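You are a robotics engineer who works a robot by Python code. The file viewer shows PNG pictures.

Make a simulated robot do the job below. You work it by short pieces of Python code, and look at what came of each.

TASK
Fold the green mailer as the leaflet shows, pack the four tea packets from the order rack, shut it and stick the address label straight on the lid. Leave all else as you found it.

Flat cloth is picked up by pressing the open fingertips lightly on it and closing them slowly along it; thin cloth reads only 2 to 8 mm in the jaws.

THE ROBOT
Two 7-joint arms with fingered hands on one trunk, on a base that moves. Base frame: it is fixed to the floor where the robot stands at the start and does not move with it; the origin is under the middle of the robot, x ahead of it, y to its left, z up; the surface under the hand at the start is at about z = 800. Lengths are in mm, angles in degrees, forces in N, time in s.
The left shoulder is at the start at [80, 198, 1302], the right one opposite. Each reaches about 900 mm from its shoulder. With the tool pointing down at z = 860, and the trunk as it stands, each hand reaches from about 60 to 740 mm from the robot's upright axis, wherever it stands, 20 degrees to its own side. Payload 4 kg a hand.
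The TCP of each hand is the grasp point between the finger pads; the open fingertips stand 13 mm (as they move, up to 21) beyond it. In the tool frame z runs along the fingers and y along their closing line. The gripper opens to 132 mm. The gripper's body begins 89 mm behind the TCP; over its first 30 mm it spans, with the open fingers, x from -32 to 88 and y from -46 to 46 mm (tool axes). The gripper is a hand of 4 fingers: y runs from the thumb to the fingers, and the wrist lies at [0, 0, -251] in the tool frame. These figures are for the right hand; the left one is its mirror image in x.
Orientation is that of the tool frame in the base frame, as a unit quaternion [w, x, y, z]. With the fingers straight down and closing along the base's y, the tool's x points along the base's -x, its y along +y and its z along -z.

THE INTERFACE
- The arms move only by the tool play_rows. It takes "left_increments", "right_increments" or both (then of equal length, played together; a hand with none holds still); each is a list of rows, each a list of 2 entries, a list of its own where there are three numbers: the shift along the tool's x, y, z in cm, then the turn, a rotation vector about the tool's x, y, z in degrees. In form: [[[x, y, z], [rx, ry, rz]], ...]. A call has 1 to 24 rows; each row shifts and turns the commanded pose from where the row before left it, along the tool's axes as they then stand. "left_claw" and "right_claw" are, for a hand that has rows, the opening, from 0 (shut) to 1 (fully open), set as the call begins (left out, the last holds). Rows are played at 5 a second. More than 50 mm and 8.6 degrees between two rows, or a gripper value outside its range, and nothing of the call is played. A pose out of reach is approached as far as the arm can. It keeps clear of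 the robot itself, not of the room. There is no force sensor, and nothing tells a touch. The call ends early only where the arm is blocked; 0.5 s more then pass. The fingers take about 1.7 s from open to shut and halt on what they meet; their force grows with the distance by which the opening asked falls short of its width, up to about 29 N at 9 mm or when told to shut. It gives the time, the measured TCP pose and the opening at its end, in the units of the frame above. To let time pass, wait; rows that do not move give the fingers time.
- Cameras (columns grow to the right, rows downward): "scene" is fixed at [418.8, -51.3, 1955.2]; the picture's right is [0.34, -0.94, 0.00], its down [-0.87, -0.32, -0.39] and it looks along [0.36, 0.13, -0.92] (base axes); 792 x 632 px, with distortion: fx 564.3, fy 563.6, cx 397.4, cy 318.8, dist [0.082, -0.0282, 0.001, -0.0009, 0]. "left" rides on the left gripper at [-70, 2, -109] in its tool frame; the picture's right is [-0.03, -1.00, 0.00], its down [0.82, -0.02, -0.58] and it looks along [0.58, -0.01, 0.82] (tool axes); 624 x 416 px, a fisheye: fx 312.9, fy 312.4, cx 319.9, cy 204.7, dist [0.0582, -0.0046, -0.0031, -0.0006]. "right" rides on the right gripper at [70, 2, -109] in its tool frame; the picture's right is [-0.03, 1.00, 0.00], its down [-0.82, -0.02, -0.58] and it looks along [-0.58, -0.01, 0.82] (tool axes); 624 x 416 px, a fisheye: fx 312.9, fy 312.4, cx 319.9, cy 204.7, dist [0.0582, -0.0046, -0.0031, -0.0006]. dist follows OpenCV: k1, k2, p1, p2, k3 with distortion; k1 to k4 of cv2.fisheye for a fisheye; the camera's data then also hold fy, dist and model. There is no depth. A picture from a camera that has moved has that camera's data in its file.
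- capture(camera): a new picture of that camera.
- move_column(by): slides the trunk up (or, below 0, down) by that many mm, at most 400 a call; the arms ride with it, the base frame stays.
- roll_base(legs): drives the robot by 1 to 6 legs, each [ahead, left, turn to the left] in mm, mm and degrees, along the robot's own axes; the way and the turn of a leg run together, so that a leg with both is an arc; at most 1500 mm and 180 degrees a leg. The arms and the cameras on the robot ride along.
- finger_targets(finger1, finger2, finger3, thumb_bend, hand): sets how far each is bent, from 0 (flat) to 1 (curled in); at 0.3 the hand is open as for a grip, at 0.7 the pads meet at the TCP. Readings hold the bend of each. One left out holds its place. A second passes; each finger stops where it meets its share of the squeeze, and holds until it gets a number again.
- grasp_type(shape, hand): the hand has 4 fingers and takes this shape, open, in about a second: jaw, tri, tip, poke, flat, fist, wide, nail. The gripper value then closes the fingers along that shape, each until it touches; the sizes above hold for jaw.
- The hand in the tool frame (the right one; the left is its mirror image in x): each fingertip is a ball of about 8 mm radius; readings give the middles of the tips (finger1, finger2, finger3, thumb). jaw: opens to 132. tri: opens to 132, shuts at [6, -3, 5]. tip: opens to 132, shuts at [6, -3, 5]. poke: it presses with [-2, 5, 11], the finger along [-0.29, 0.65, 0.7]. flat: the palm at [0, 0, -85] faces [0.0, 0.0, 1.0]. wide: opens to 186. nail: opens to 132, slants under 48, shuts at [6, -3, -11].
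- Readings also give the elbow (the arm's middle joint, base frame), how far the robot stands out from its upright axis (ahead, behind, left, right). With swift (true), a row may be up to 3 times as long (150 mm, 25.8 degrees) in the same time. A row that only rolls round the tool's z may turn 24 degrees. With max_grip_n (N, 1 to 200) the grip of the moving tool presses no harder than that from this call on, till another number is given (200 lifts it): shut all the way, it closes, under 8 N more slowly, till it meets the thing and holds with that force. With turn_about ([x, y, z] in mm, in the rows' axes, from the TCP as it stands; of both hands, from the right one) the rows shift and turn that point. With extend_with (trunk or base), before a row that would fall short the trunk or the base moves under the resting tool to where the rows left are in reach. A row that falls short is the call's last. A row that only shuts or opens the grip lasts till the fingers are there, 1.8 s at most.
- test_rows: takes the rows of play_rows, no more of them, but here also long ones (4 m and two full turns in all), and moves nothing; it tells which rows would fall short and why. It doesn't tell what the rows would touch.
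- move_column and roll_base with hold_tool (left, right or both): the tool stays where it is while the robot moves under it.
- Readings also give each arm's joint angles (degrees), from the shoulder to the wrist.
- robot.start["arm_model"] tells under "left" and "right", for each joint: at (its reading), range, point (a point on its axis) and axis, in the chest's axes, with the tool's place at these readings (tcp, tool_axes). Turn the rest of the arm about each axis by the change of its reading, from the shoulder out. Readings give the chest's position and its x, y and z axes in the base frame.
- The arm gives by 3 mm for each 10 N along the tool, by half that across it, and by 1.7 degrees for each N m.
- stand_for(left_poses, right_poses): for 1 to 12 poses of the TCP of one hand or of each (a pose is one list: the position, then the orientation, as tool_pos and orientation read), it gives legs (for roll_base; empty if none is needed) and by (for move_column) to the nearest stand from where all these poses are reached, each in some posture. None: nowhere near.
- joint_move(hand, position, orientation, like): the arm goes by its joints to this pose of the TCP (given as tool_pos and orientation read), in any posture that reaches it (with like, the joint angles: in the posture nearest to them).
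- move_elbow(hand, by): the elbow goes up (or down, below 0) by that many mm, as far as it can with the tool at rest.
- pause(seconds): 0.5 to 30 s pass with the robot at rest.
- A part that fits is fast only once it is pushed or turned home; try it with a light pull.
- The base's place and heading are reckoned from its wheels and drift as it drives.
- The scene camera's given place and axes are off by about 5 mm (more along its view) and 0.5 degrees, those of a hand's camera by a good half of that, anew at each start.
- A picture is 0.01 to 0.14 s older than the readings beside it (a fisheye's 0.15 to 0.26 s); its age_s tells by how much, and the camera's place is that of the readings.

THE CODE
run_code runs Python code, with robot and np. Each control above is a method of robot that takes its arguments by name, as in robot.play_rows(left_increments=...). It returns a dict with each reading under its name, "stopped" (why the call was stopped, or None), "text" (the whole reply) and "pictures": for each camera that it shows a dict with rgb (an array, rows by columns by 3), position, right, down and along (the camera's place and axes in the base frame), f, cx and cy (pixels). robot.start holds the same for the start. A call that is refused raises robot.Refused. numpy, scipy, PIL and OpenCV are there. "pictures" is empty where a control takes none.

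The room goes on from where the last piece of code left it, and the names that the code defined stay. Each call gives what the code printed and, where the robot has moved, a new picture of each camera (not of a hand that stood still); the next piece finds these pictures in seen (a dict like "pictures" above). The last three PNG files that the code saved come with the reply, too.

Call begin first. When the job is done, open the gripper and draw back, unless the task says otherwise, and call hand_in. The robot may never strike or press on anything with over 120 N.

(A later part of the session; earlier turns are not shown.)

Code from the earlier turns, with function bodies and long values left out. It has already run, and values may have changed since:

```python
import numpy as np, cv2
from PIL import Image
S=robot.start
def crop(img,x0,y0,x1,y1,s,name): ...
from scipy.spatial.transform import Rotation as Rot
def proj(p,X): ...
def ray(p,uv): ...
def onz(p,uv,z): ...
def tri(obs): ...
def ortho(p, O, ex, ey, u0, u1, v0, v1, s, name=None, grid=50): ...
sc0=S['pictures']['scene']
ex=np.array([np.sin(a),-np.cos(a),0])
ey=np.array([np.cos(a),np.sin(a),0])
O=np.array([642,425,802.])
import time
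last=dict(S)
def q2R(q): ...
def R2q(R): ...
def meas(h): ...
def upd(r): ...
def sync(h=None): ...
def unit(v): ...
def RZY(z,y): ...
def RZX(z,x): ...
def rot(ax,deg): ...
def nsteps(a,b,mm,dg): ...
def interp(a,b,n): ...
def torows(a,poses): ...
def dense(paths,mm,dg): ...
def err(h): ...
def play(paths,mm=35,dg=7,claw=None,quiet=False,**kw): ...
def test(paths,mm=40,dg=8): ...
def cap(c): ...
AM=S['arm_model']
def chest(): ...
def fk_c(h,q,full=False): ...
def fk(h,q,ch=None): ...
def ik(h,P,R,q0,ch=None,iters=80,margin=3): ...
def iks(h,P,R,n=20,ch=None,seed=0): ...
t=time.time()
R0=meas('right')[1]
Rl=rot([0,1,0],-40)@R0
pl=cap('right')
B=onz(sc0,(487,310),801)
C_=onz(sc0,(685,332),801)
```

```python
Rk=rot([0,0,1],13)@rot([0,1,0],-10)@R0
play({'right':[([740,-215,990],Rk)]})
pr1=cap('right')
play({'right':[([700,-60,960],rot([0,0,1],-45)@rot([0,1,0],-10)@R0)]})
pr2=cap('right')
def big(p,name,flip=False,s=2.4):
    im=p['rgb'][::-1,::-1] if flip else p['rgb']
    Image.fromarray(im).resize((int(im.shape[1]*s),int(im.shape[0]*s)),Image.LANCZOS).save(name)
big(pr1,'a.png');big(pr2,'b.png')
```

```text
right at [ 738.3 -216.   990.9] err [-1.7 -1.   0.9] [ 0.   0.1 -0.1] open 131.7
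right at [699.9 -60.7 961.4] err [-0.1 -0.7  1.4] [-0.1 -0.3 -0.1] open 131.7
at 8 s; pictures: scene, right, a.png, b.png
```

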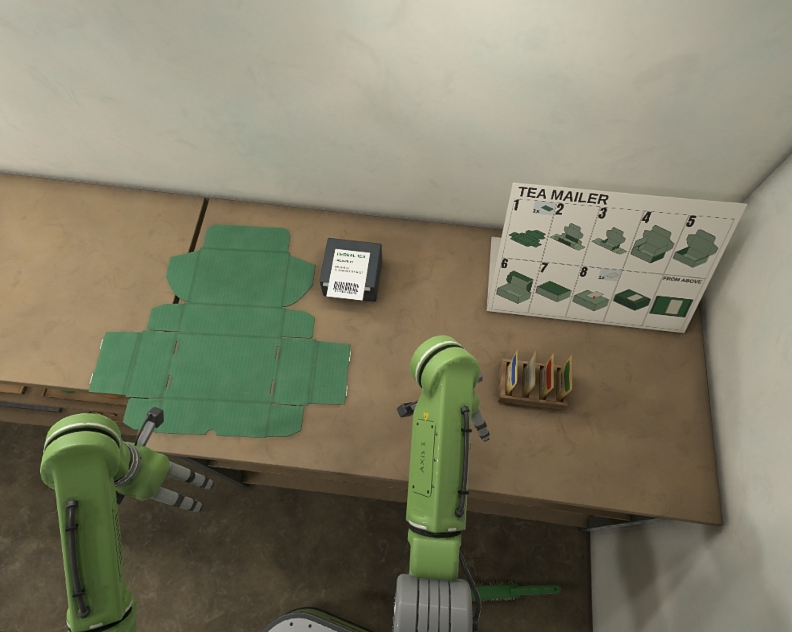

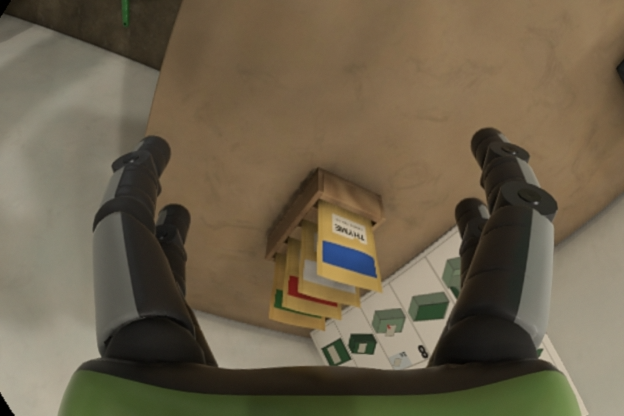

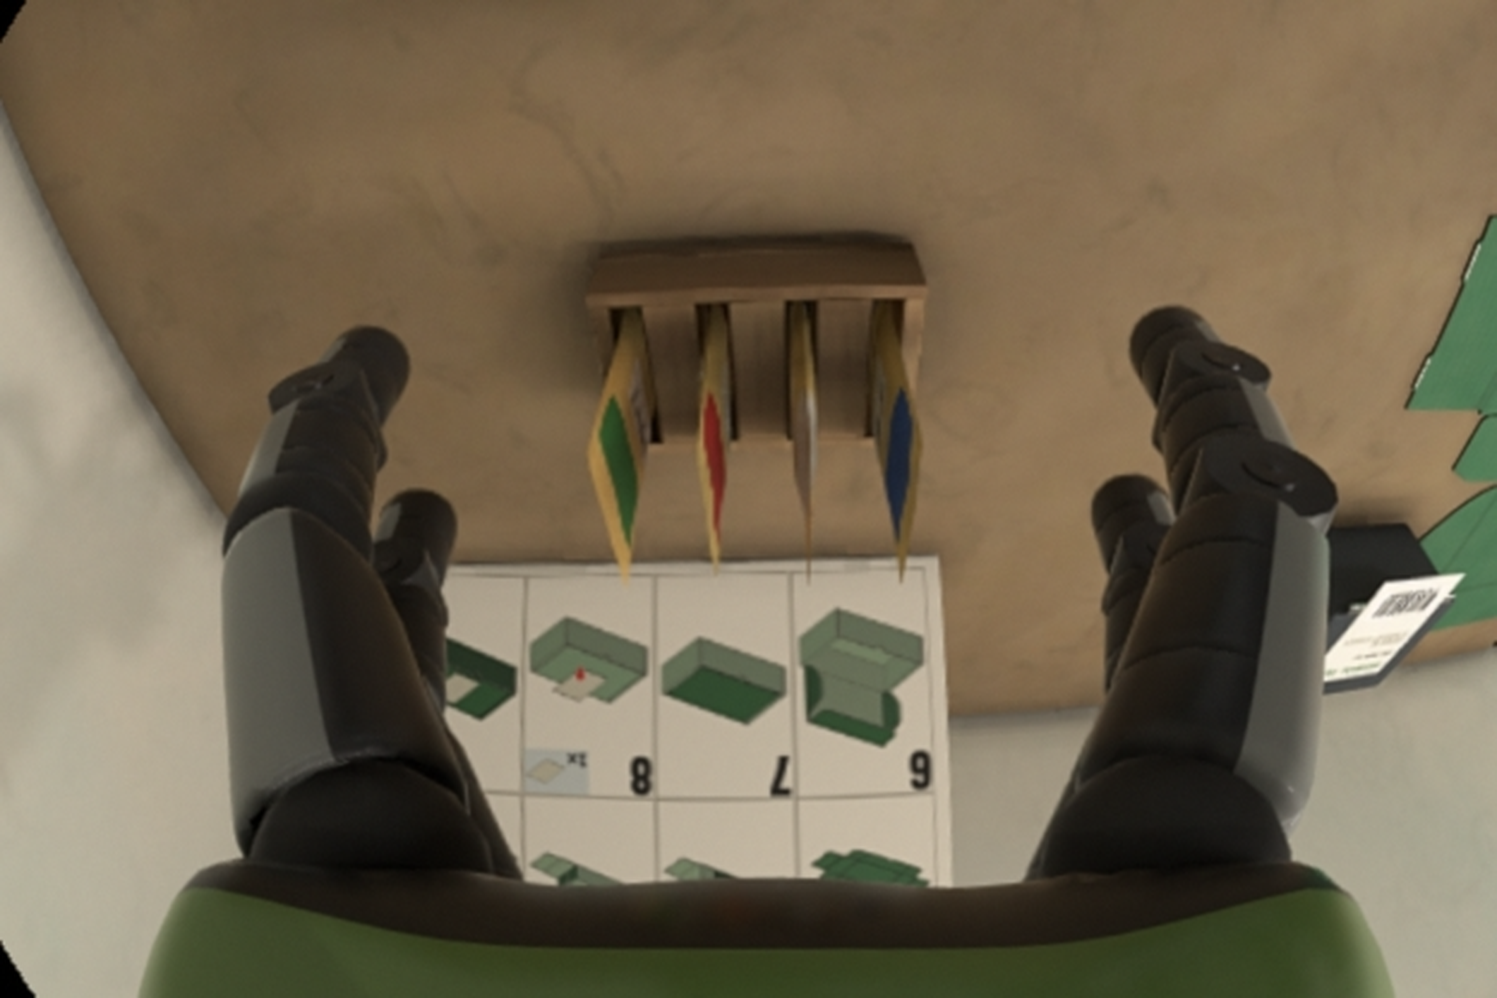

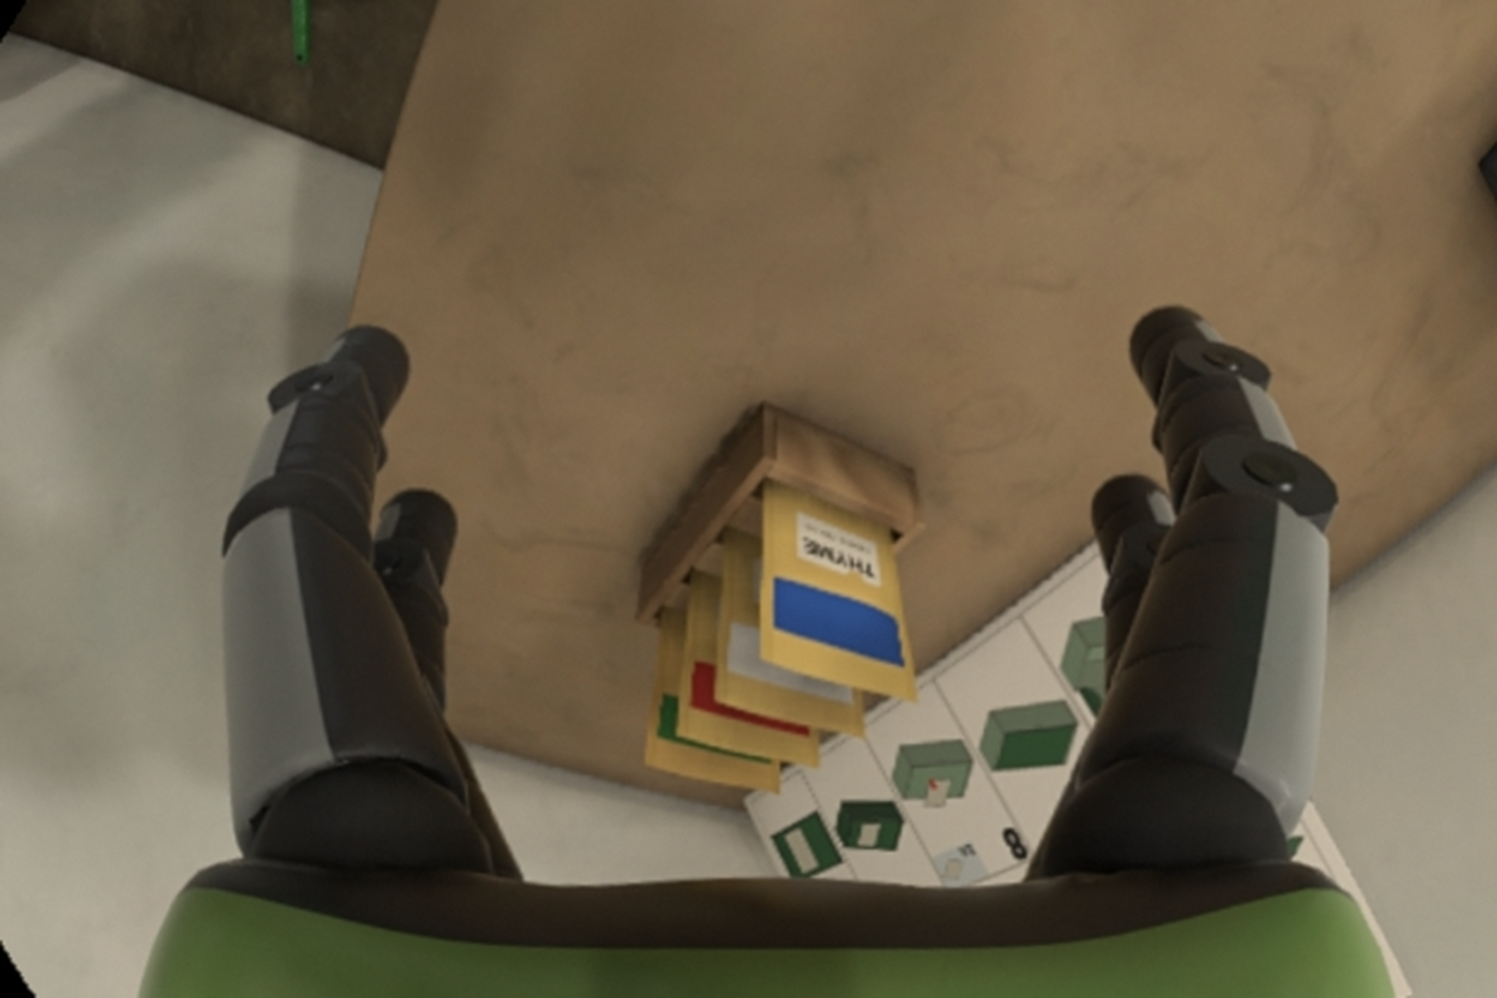

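```python
Rk=rot([0,0,1],95)@rot([0,1,0],-25)@R0
path=[([640,20,960],rot([0,0,1],20)@rot([0,1,0],-10)@R0),([690,120,860],Rk)]
print(test({'right':path}))
```

```text
right hand would fall short: row 2 (row 2: joint 5 at its end (1 is at the shoulder); short by 54.0 mm and 27.0 degrees; no clear posture reaches the last pose from here; it does with the base 100.0 mm ahead and 0.0 to the left; it does with the tool turned by [2.0, -27.0, -13.0] degrees about the base axes; with extend_with the robot looks for a place from which the rows are in reach)
right fingertips at the last pose, as now bent (base frame): [[616.0, 100.0, 848.0], [613.0, 132.0, 863.0], [761.0, 145.0, 864.0], [764.0, 112.0, 848.0]]
at 8 s; pictures: scene
```

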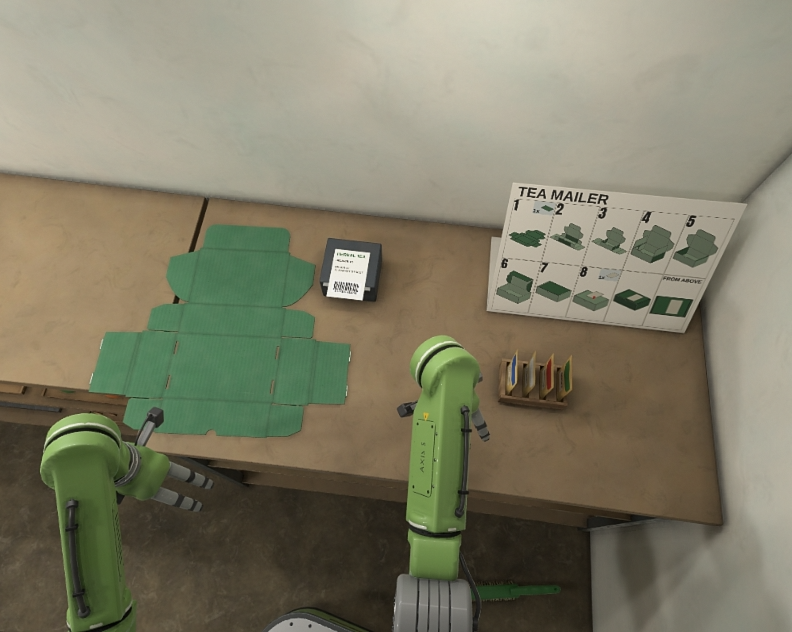

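```python
print(last['right_joint angles'])
Rk=rot([0,0,1],55)@rot([0,1,0],-20)@R0
path=[([620,20,960],rot([0,0,1],20)@rot([0,1,0],-10)@R0),([620,150,870],Rk)]
t=test({'right':path});print(t)
if t.startswith('every'):
    play({'right':path}); pm1=cap('right'); big(pm1,'a.png',True); print(last['right_joint angles'])
```

```text
[-15.7, 51.3, 11.0, 45.5, 125.5, 127.7, 103.1]
every row is in reach
right fingertips at the last pose, as now bent (base frame): [[549.0, 180.0, 859.0], [569.0, 208.0, 872.0], [690.0, 123.0, 872.0], [671.0, 95.0, 859.0]]
right at [618.4 149.4 870.5] err [-1.6 -0.6  0.5] [ 0.1 -0.1  0.1] open 131.7
[-29.5, 34.7, 13.3, 54.1, 157.6, 100.2, 33.9]
at 12 s; pictures: scene, right, a.png
```

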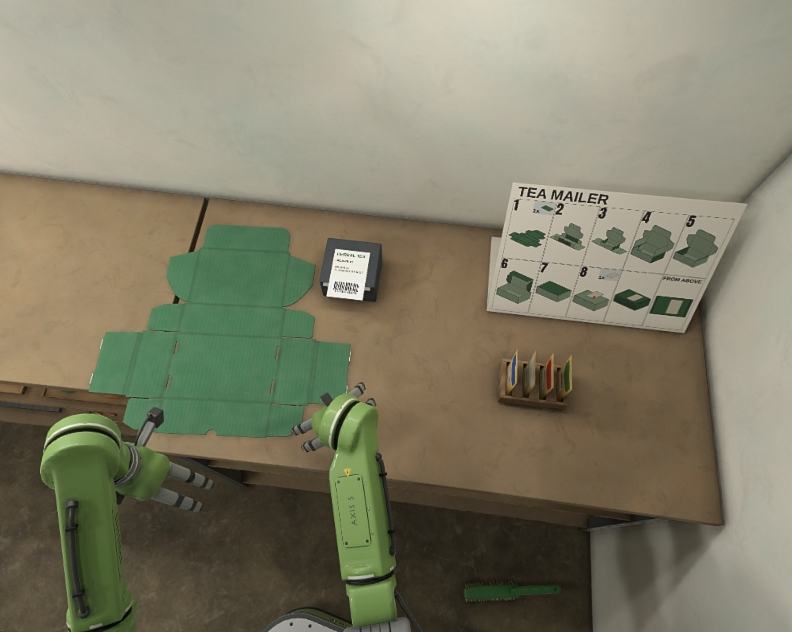

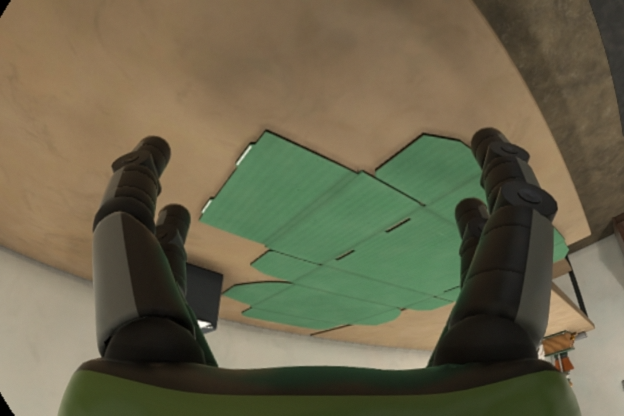

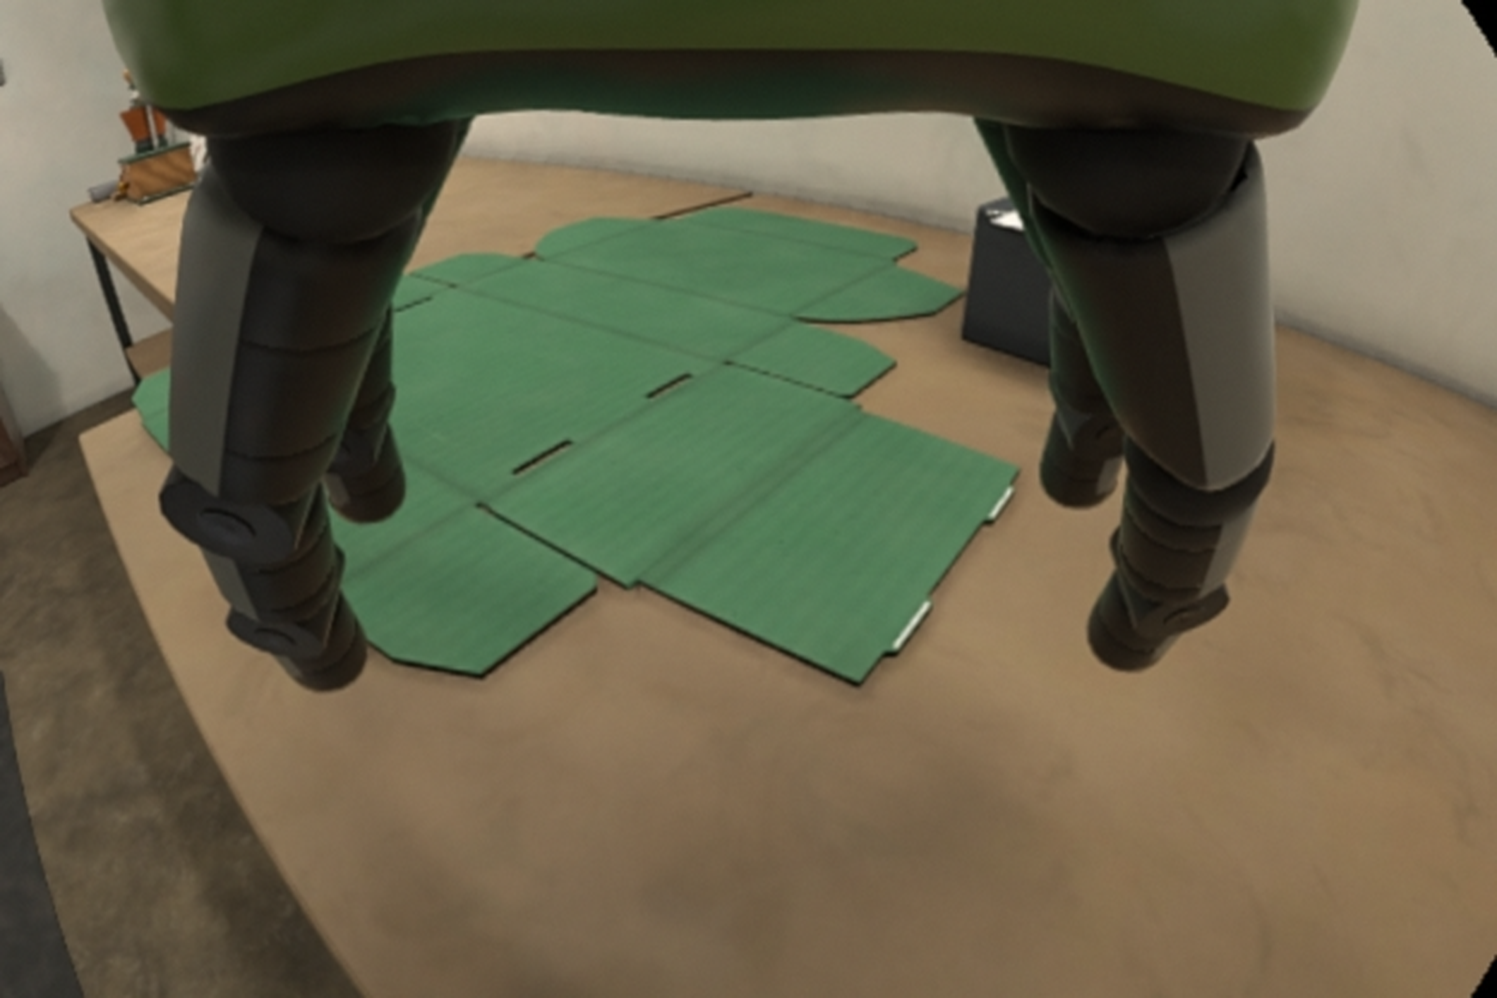

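```python
Rk2=rot([0,0,1],40)@rot([0,1,0],-35)@R0
path=[([600,170,835],Rk2)]
t=test({'right':path});print(t)
if t.startswith('every'):
    play({'right':path}); pm2=cap('right'); big(pm2,'a.png',True); print(last['right_joint angles'])
Rk3=rot([0,0,1],55)@R0
path=[([620,200,880],Rk2),([650,240,900],Rk3)]
t=test({'right':path});print(t)
if t.startswith('every'):
    play({'right':path}); pm3=cap('right'); big(pm3,'b.png',True); print(last['right_joint angles'])
```

```text
every row is in reach
right fingertips at the last pose, as now bent (base frame): [[542.0, 220.0, 821.0], [565.0, 238.0, 842.0], [660.0, 125.0, 842.0], [637.0, 106.0, 821.0]]
right at [599.6 171.1 834.6] err [-0.4  1.1 -0.4] [-0.  -0.  -0.3] open 131.7
[-34.1, 20.0, 11.6, 69.1, 161.7, 77.1, 62.2]
right hand would fall short: row 2 (row 2: the arm is stretched; short by 25.0 mm and 17.0 degrees; no clear posture reaches the last pose from here; it does with the base 200.0 mm ahead and 0.0 to the left; with extend_with the robot looks for a place from which the rows are in reach)
right fingertips at the last pose, as now bent (base frame): [[578.0, 268.0, 896.0], [599.0, 298.0, 896.0], [720.0, 213.0, 896.0], [699.0, 183.0, 896.0]]
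at 13 s; pictures: scene, right, a.png
```

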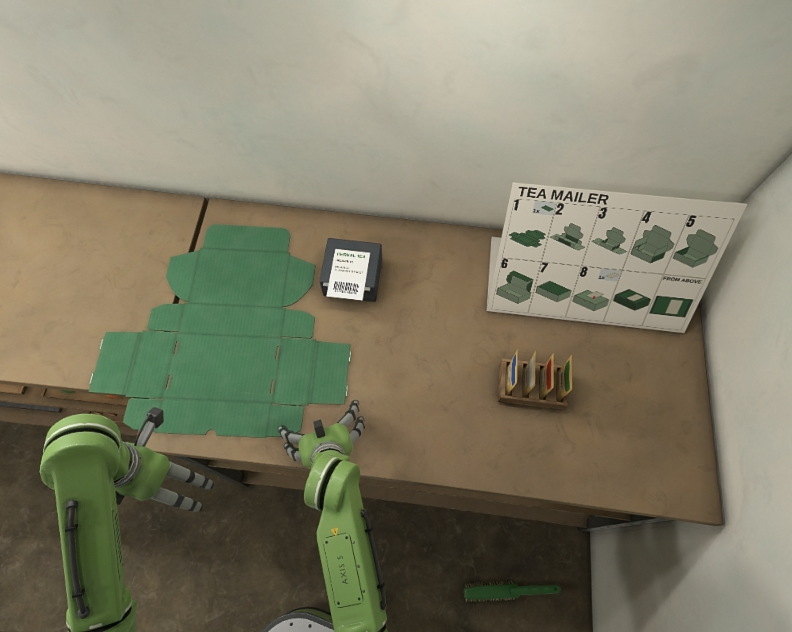

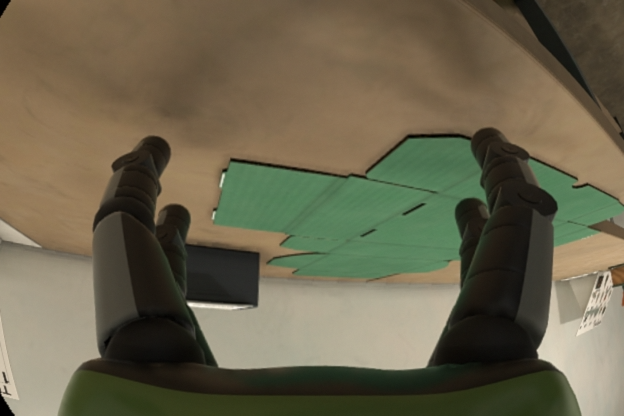

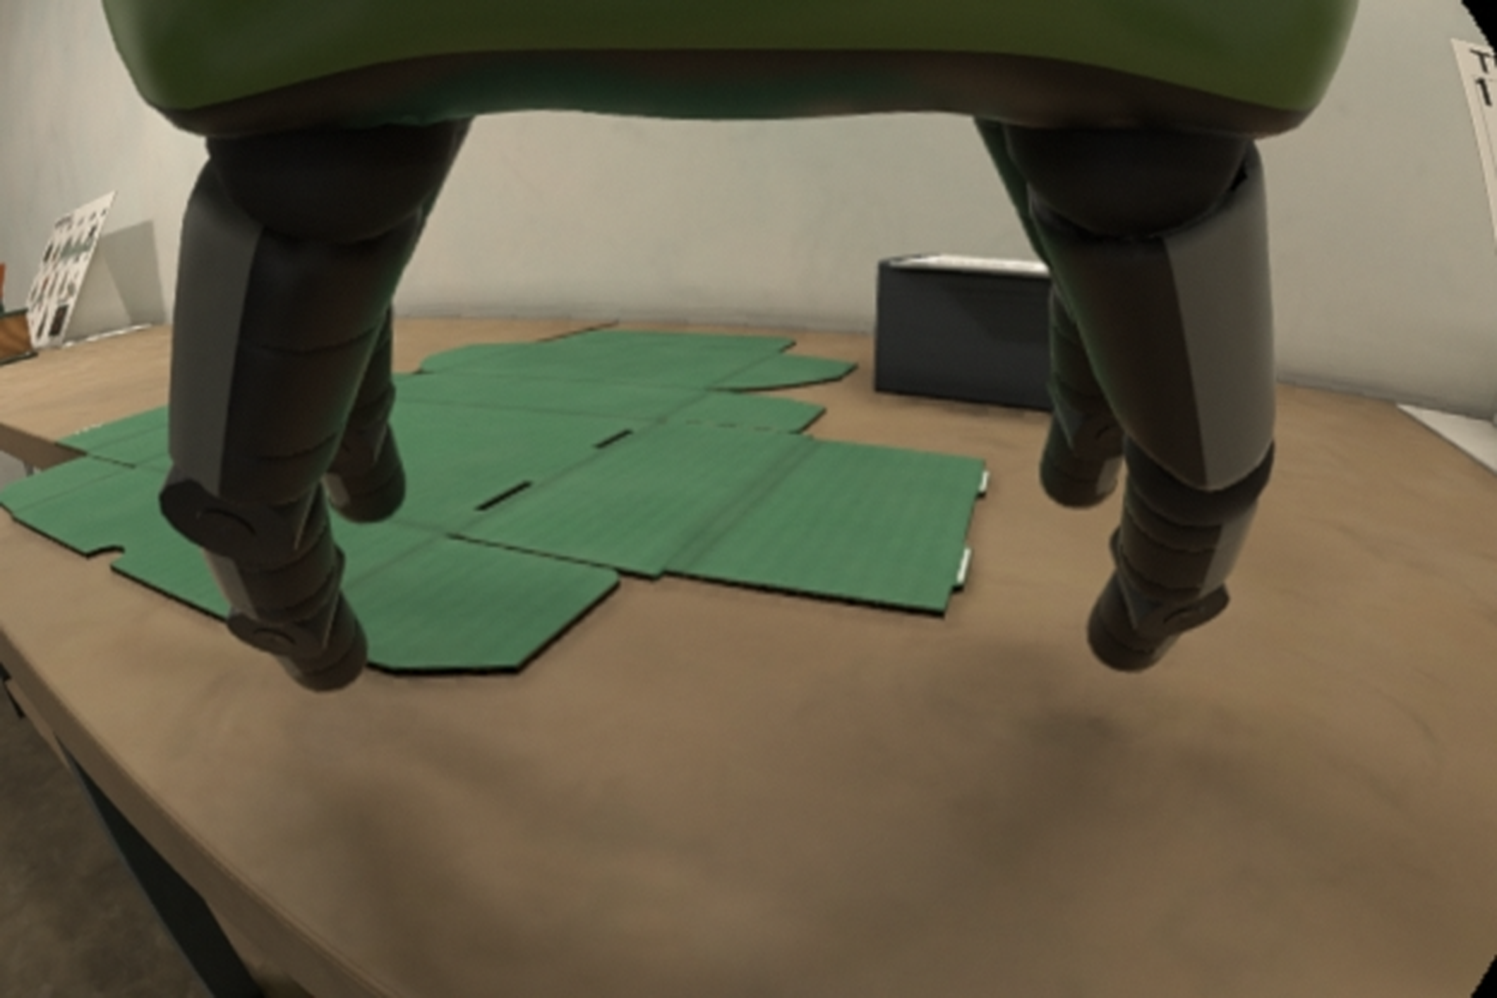

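```python
def fl(x,y,s=2.4): return (623-((x+.5)/s-.5),415-((y+.5)/s-.5))
def nf(x,y,s=2.4): return ((x+.5)/s-.5,(y+.5)/s-.5)
for n,a,b in [('inner FR',(858,680),(944,609)),('inner BR',(1019,468),(984,459)),('ear1',(596,588),(617,574)),('ear2',(483,672),(518,665)),('basecorner',(480,505),(450,536)),('outer',(630,585),(657,574)),('bear',(895,361),(825,408)),('wing',(965,291),(856,364))]:
    X,e=tri([(pm1,fl(*a)),(pm2,fl(*b))]); 
    d=X-O
    X2=tri([(pm1,fl(*a)),(pm2,fl(*b))])[0]
    print(n,X.round(1),e,round(d@ex,1),round(d@ey,1),proj(sc0,X).round(1), [np.round([(onz(p,fl(*w),803)-O)@ex,(onz(p,fl(*w),803)-O)@ey],1) for p,w in ((pm1,a),(pm2,b))])
ortho(pm1,O,ex,ey,-100,340,-180,200,3,'a.png',20)
ortho(pm2,O,ex,ey,-100,340,-180,200,3,'b.png',20)
ortho(seen['scene'],O,ex,ey,-100,340,-180,200,3,'c.png',20)
```

```text
inner FR [667.3 155.5 798.3] [0.0, 0.0] 265.6 -52.3 [[345.4 397.7]] [array([267.3, -56.3]), array([266.3, -61.5])]
inner BR [788.9 190.8 802.9] [0.1, 0.1] 266.3 74.3 [[351.4 340.4]] [array([266.3,  74.2]), array([266.4,  73.7])]
ear1 [627.5 228.6 802.1] [1.0, 1.0] 184.2 -69.7 [[305.3 403.1]] [array([186.4, -70.7]), array([183.7, -70.4])]
ear2 [585.9 218.1 798.7] [0.2, 0.2] 182.4 -112.6 [[301.9 424. ]] [array([ 186.6, -114.5]), array([ 186.9, -117.9])]
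basecorner [614.7 292.4 801.9] [0.1, 0.1] 119.4 -63.8 [[274.5 398.6]] [array([121. , -64.7]), array([121.4, -65.8])]
outer [637.8 225.  799.8] [0.2, 0.2] 190.5 -60.8 [[309.  399.4]] [array([193.6, -63.4]), array([193.5, -66.6])]
bear [818.3 284.2 805.9] [0.2, 0.2] 185.0 129.0 [[316.9 314.7]] [array([182.1, 135.5]), array([181.9, 141.3])]
wing [931.8 330.2 808.9] [0.3, 0.3] 173.3 251.0 [[317.9 265. ]] [array([167.4, 268.7]), array([164.6, 288.8])]
at 13 s; pictures: a.png, b.png, c.png
```

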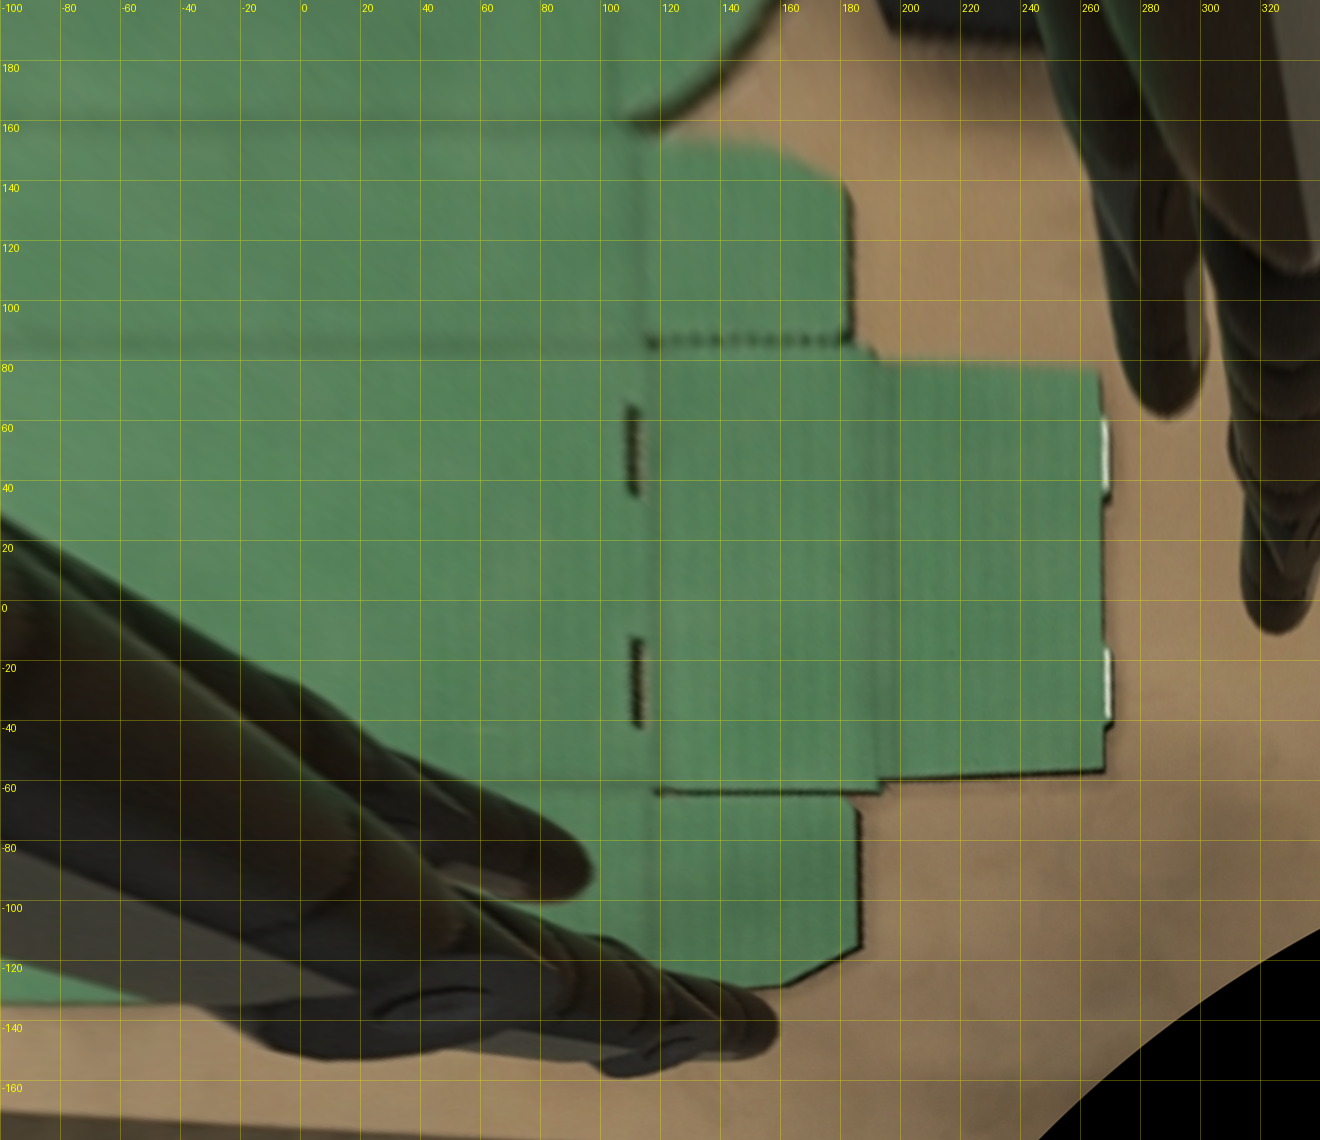

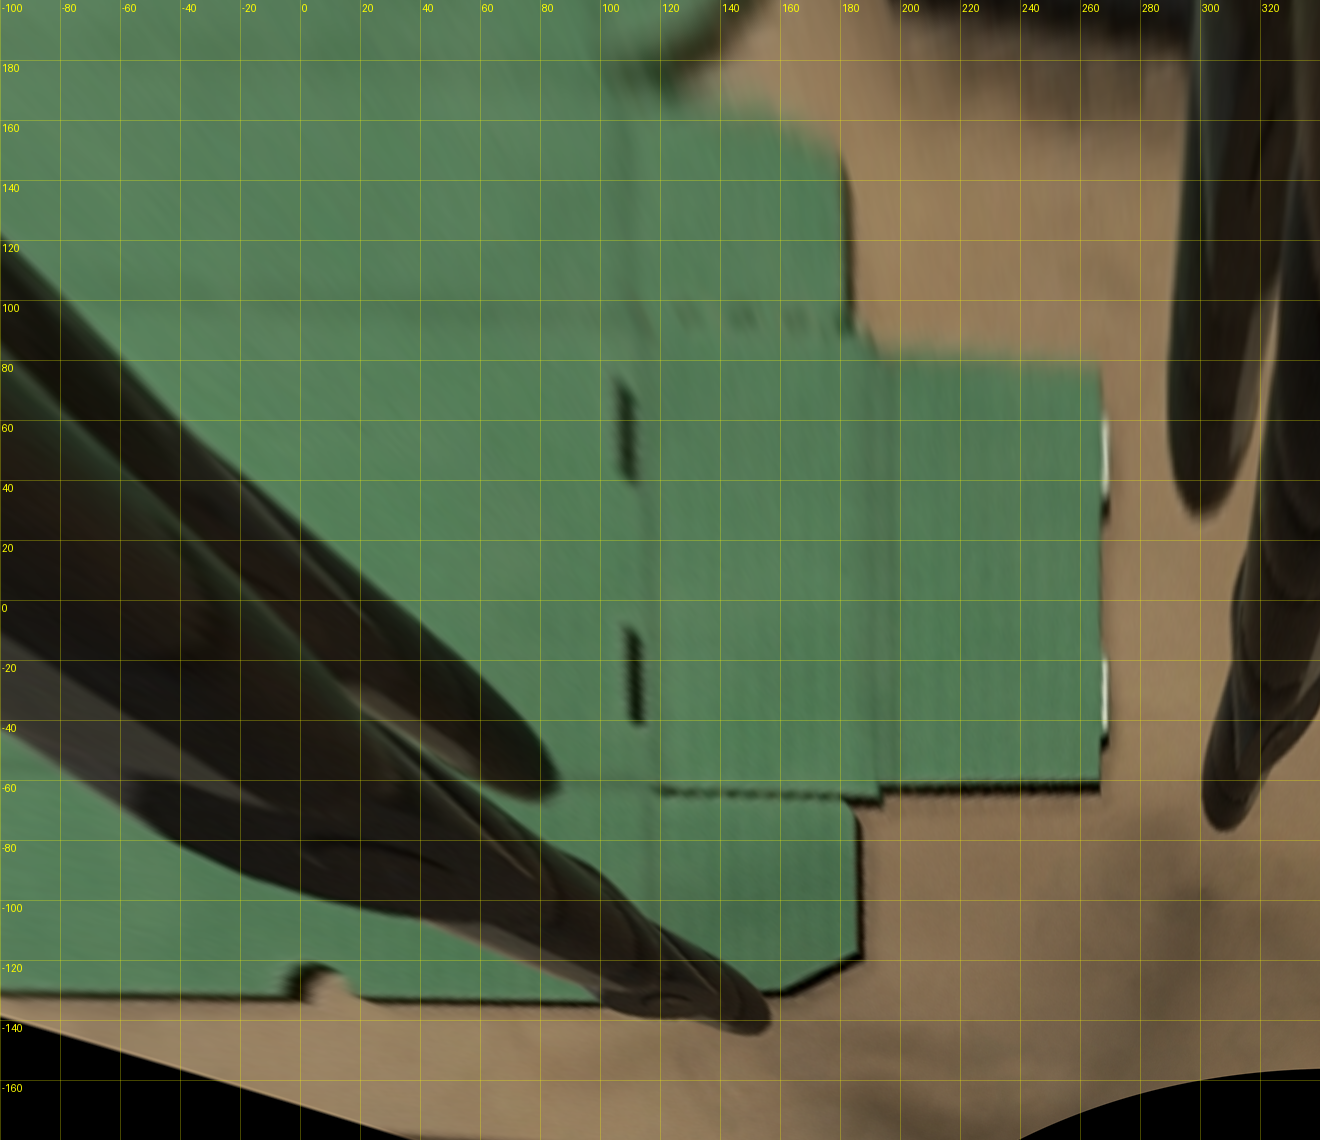

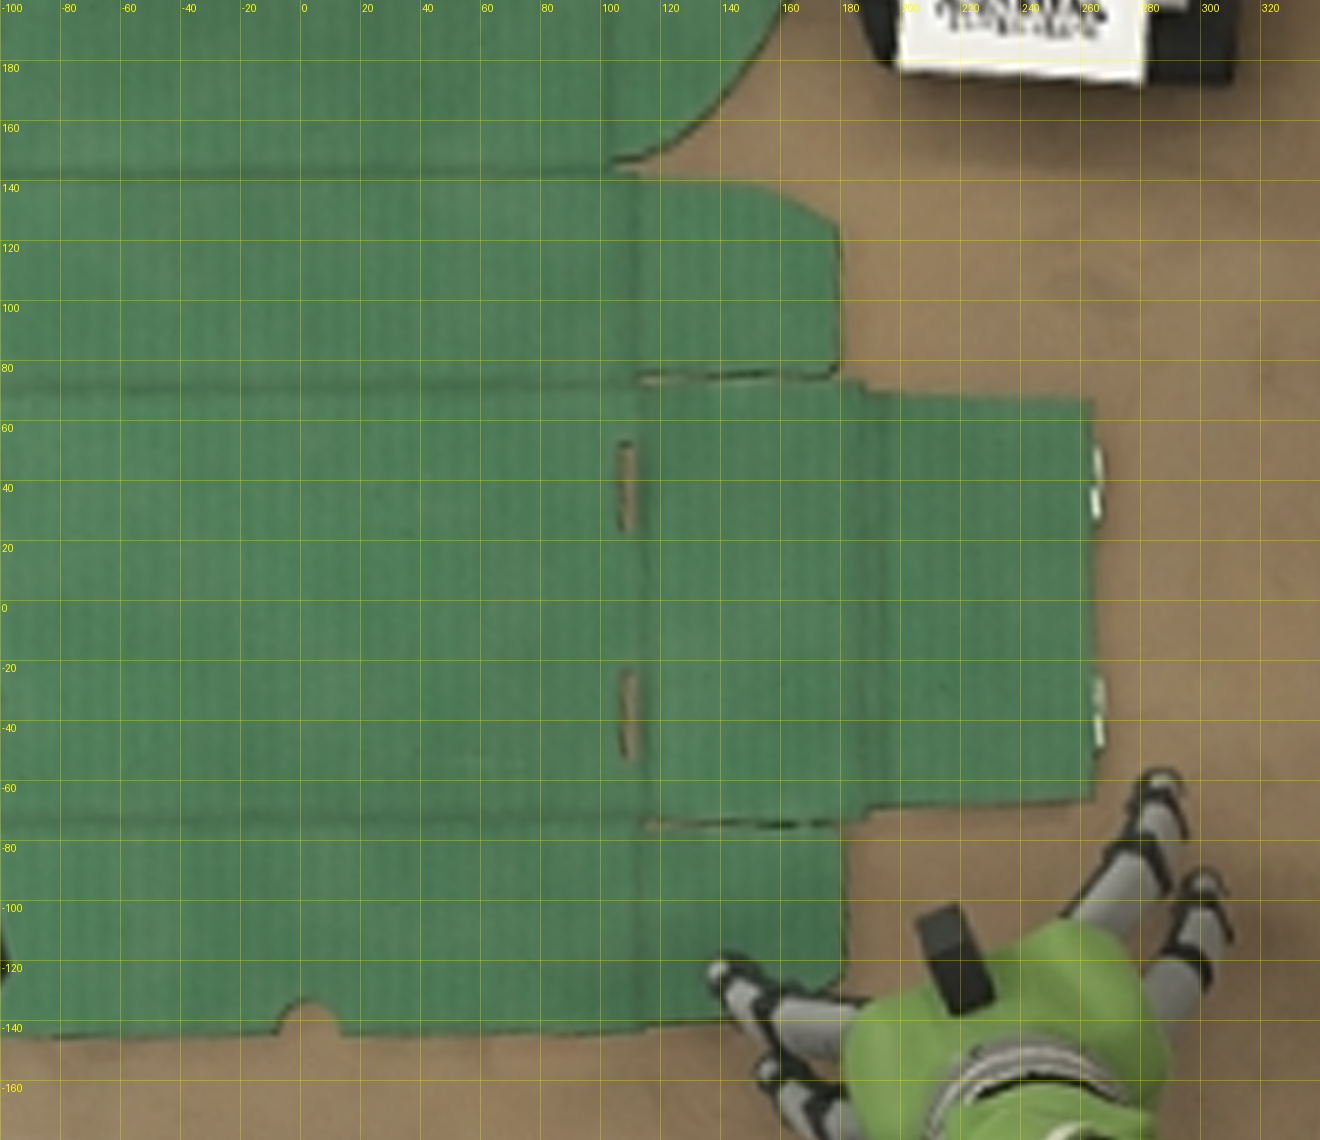

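```python
pL0=S['pictures']['left']
ims=[]
for z in (200,280):
    ims.append(np.hstack([np.array(ortho(pL0,[0,0,z],[0,-1,0],[1,0,0],-400,400,-200,500,0.9,None,100)),np.array(ortho(sc0,[0,0,z],[0,-1,0],[1,0,0],-400,400,-200,500,0.9,None,100))]))
Image.fromarray(np.vstack(ims)).save('a.png')
big(pL0,'b.png')
print(last['stands out'])
```

```text
[675.0, 275.0, 439.0, 286.0]
at 13 s; pictures: a.png, b.png
```

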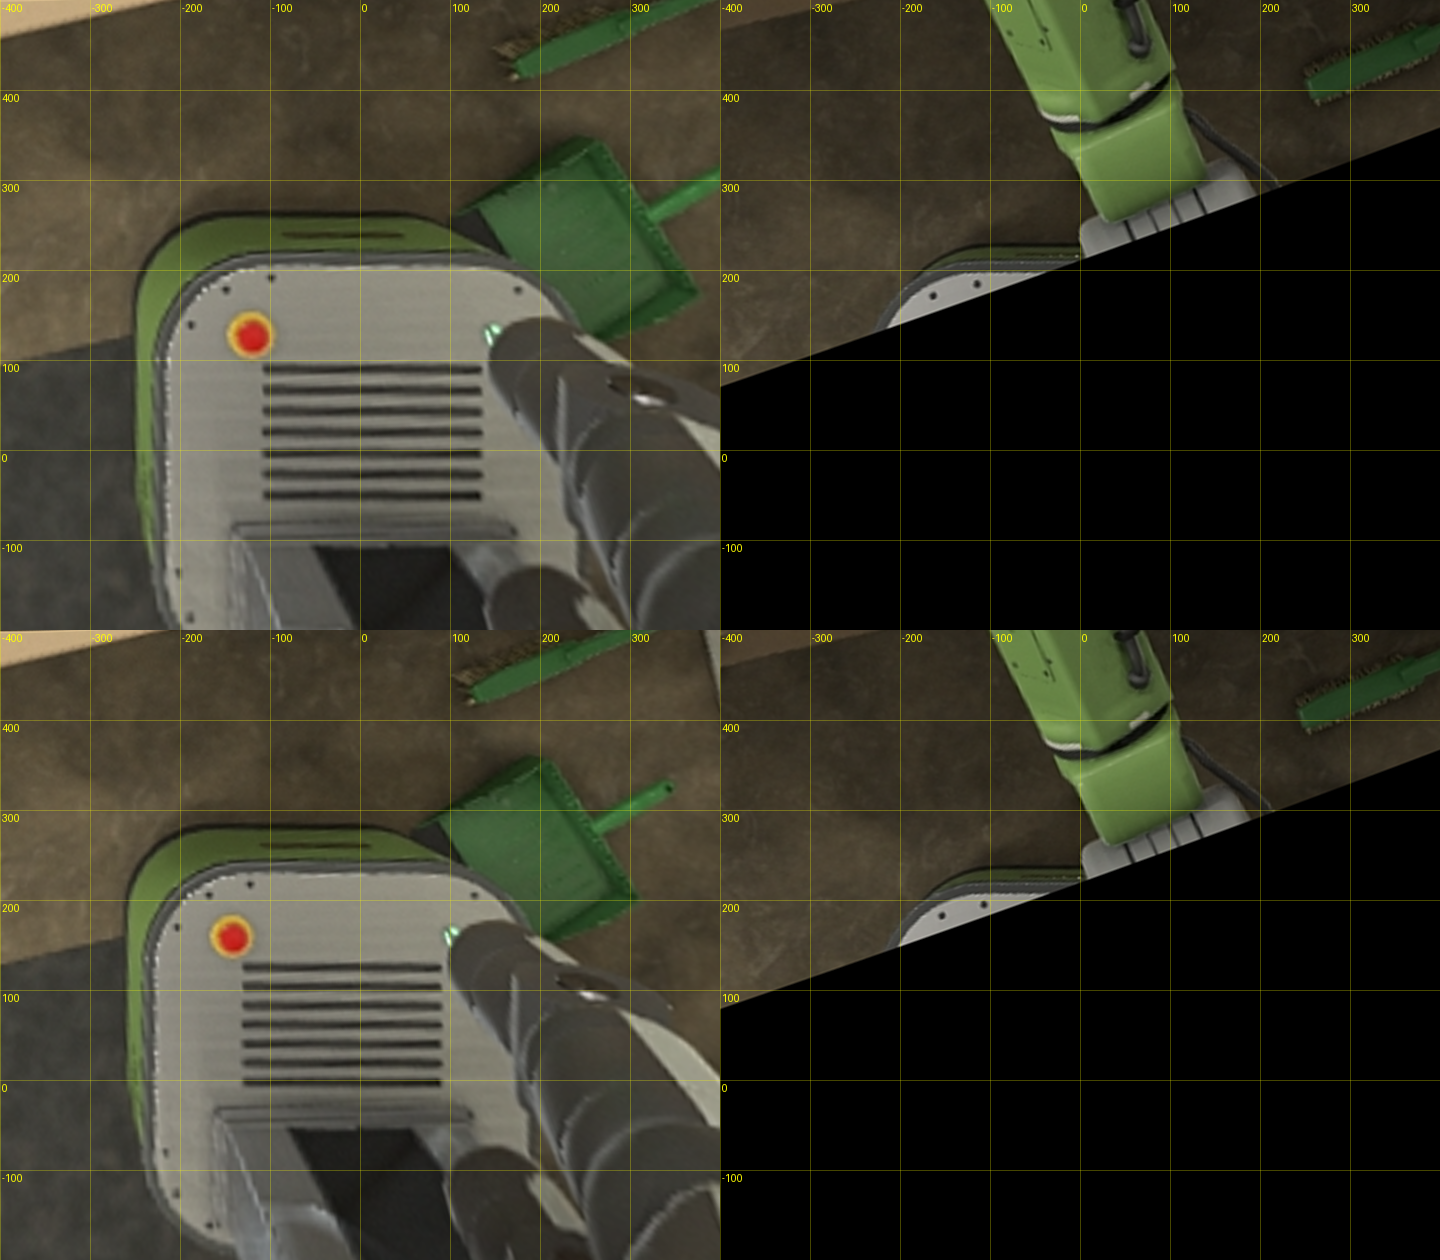

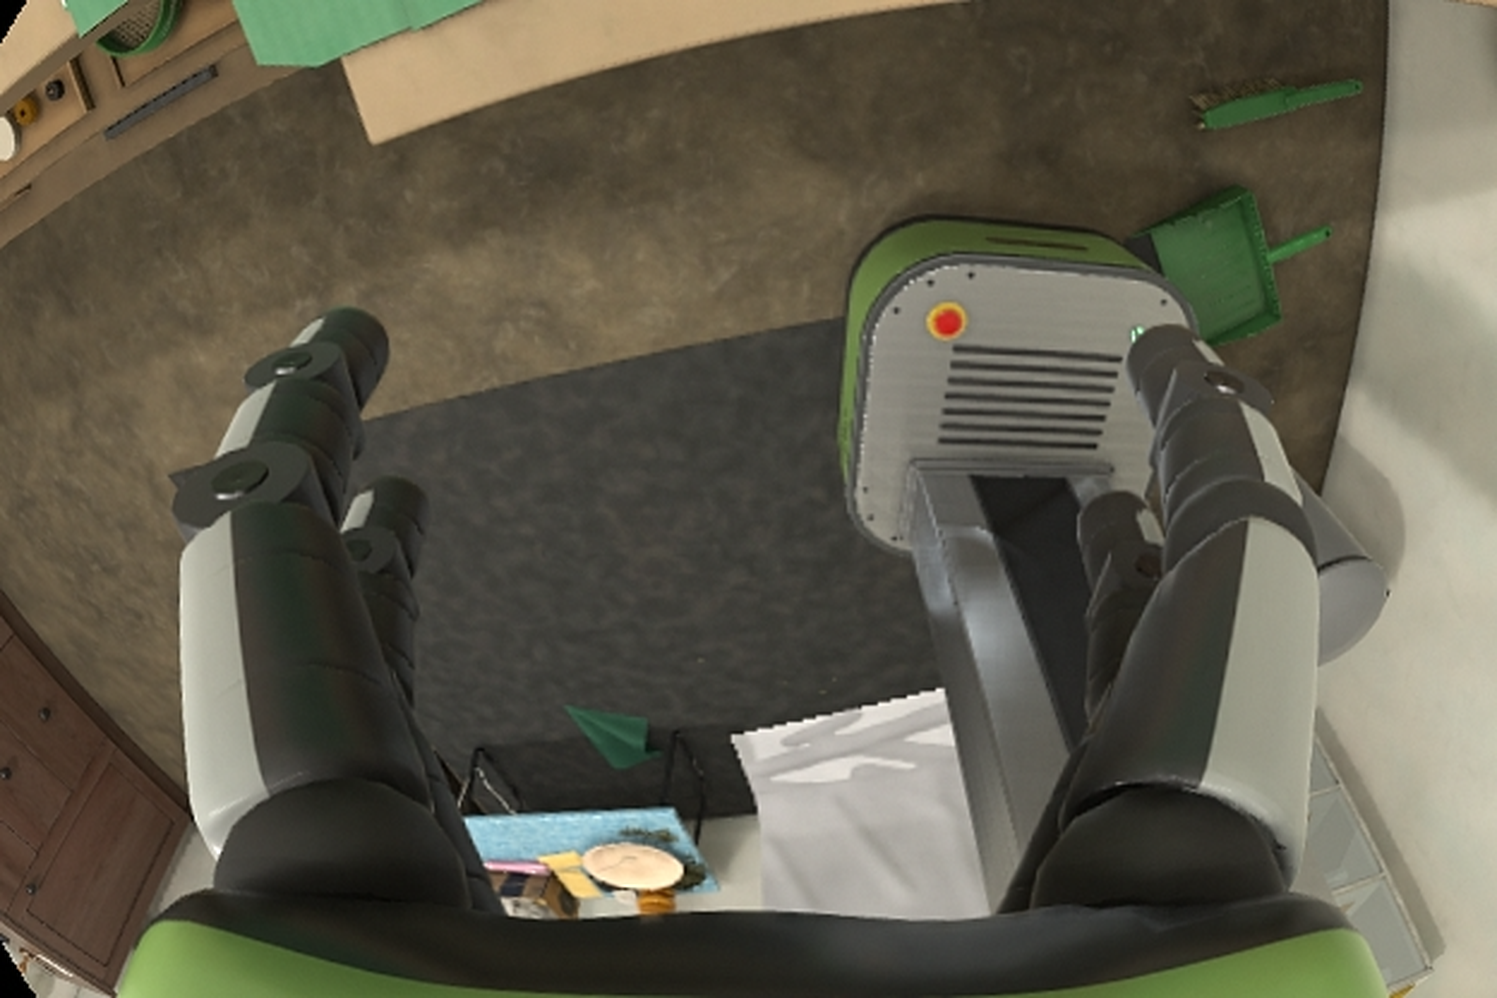

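```python
RL0=rot([0,0,1],180)@R0
play({'right':[([600,150,950],Rk2),([480,-150,1000],R0)]})
pL=meas('left')[0]
for sg in (1,-1):
    path=[([430,280,1000],rot([0,0,1],sg*90)@R0),([450,200,1000],RL0)]
    t=test({'left':path}); print(sg,t)
    if t.startswith('every'): play({'left':path},dg=8); break
print(last['left_joint angles'],last['right_joint angles'],last['stands out'])
```

```text
right at [ 479.2 -147.   998.3] err [-0.8  3.  -1.7] [ 0.1 -0.7  0.1] open 131.7
1 left hand would fall short: row 1, 2 (row 1: joint 3, 7 at its end (1 is at the shoulder); short by 52.0 mm and 55.0 degrees; the last pose is in reach with the trunk moved by 50.0 mm; with extend_with the robot looks for a place from which the rows are in reach)
left fingertips at the last pose, as now bent (base frame): [[430.0, 123.0, 995.0], [466.0, 123.0, 995.0], [466.0, 271.0, 995.0], [430.0, 271.0, 995.0]]
-1 left hand would fall short: row 1, 2 (row 1: joint 3, 6 at its end (1 is at the shoulder); short by 14.0 mm and 13.0 degrees; the last pose is in reach with the trunk moved by 50.0 mm; with extend_with the robot looks for a place from which the rows are in reach)
left fingertips at the last pose, as now bent (base frame): [[430.0, 123.0, 995.0], [466.0, 123.0, 995.0], [466.0, 271.0, 995.0], [430.0, 271.0, 995.0]]
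[25.7, -33.3, 89.4, 62.0, 72.9, -162.4, 137.1] [-6.5, -22.7, 89.6, 52.7, 104.8, 165.2, 21.0] [533.0, 275.0, 439.0, 275.0]
at 17 s; pictures: scene, right
```

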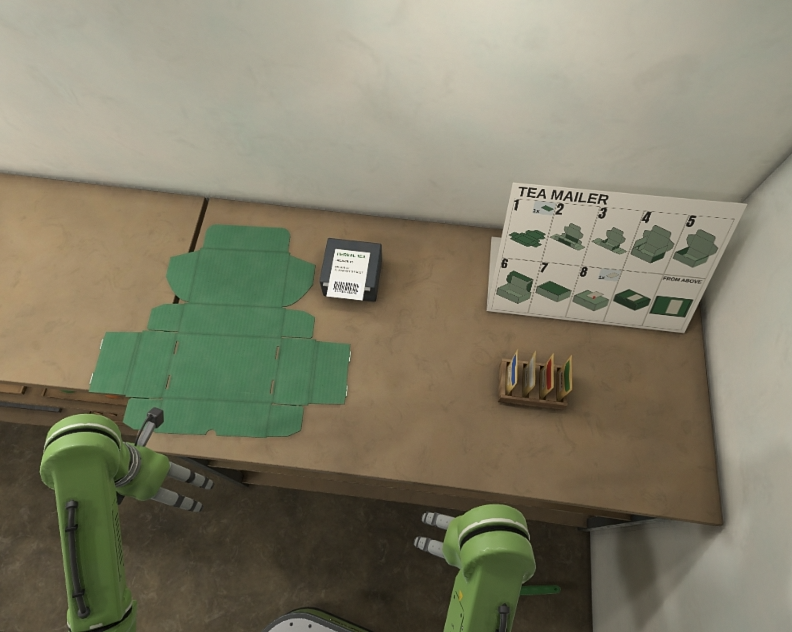

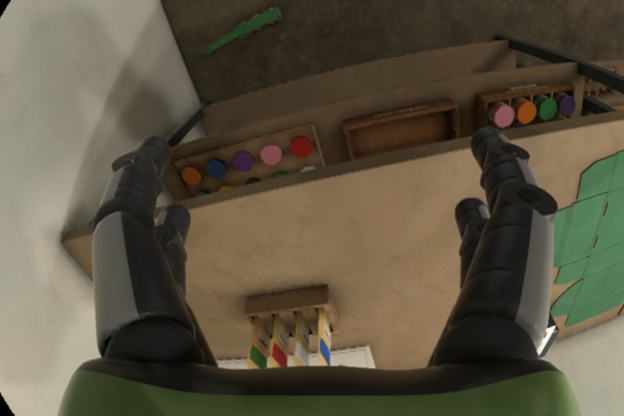

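```python
upd(robot.move_column(by=60)); sync()
print(meas('left')[0],meas('right')[0],last['chest position'])
play({'right':[([480,-170,980],R0)]})
path=[([430,300,980],rot([0,0,1],-90)@R0),([480,200,980],RL0)]
t=test({'left':path}); print(t)
if t.startswith('every'): play({'left':path},dg=8)
print(last['left_joint angles'],last['right_joint angles'],last['stands out'])
T=O+20*ex-440*ey; print(T)
```

```text
[ 409.3  356.4 1032.8] [ 481.6 -147.6 1058.7] [12.9, 5.5, 1380.1]
right at [ 476.6 -167.7  978.1] err [-3.4  2.3 -1.9] [-0.1  0.2  0.2] open 131.7
every row is in reach
left fingertips at the last pose, as now bent (base frame): [[460.0, 124.0, 976.0], [496.0, 124.0, 976.0], [496.0, 272.0, 976.0], [460.0, 272.0, 976.0]]
left at [477.7 198.8 980.9] err [-2.3 -1.2  0.9] [0.1 0.2 0.1] open 131.9
[-0.6, -18.7, 65.1, 67.0, 60.5, -148.9, -28.5] [-3.7, -20.4, 68.1, 63.7, 122.6, 144.6, 36.0] [539.0, 275.0, 282.0, 275.0]
[225.79962355 280.85685363 802.        ]
at 26 s; pictures: scene, right, left
```

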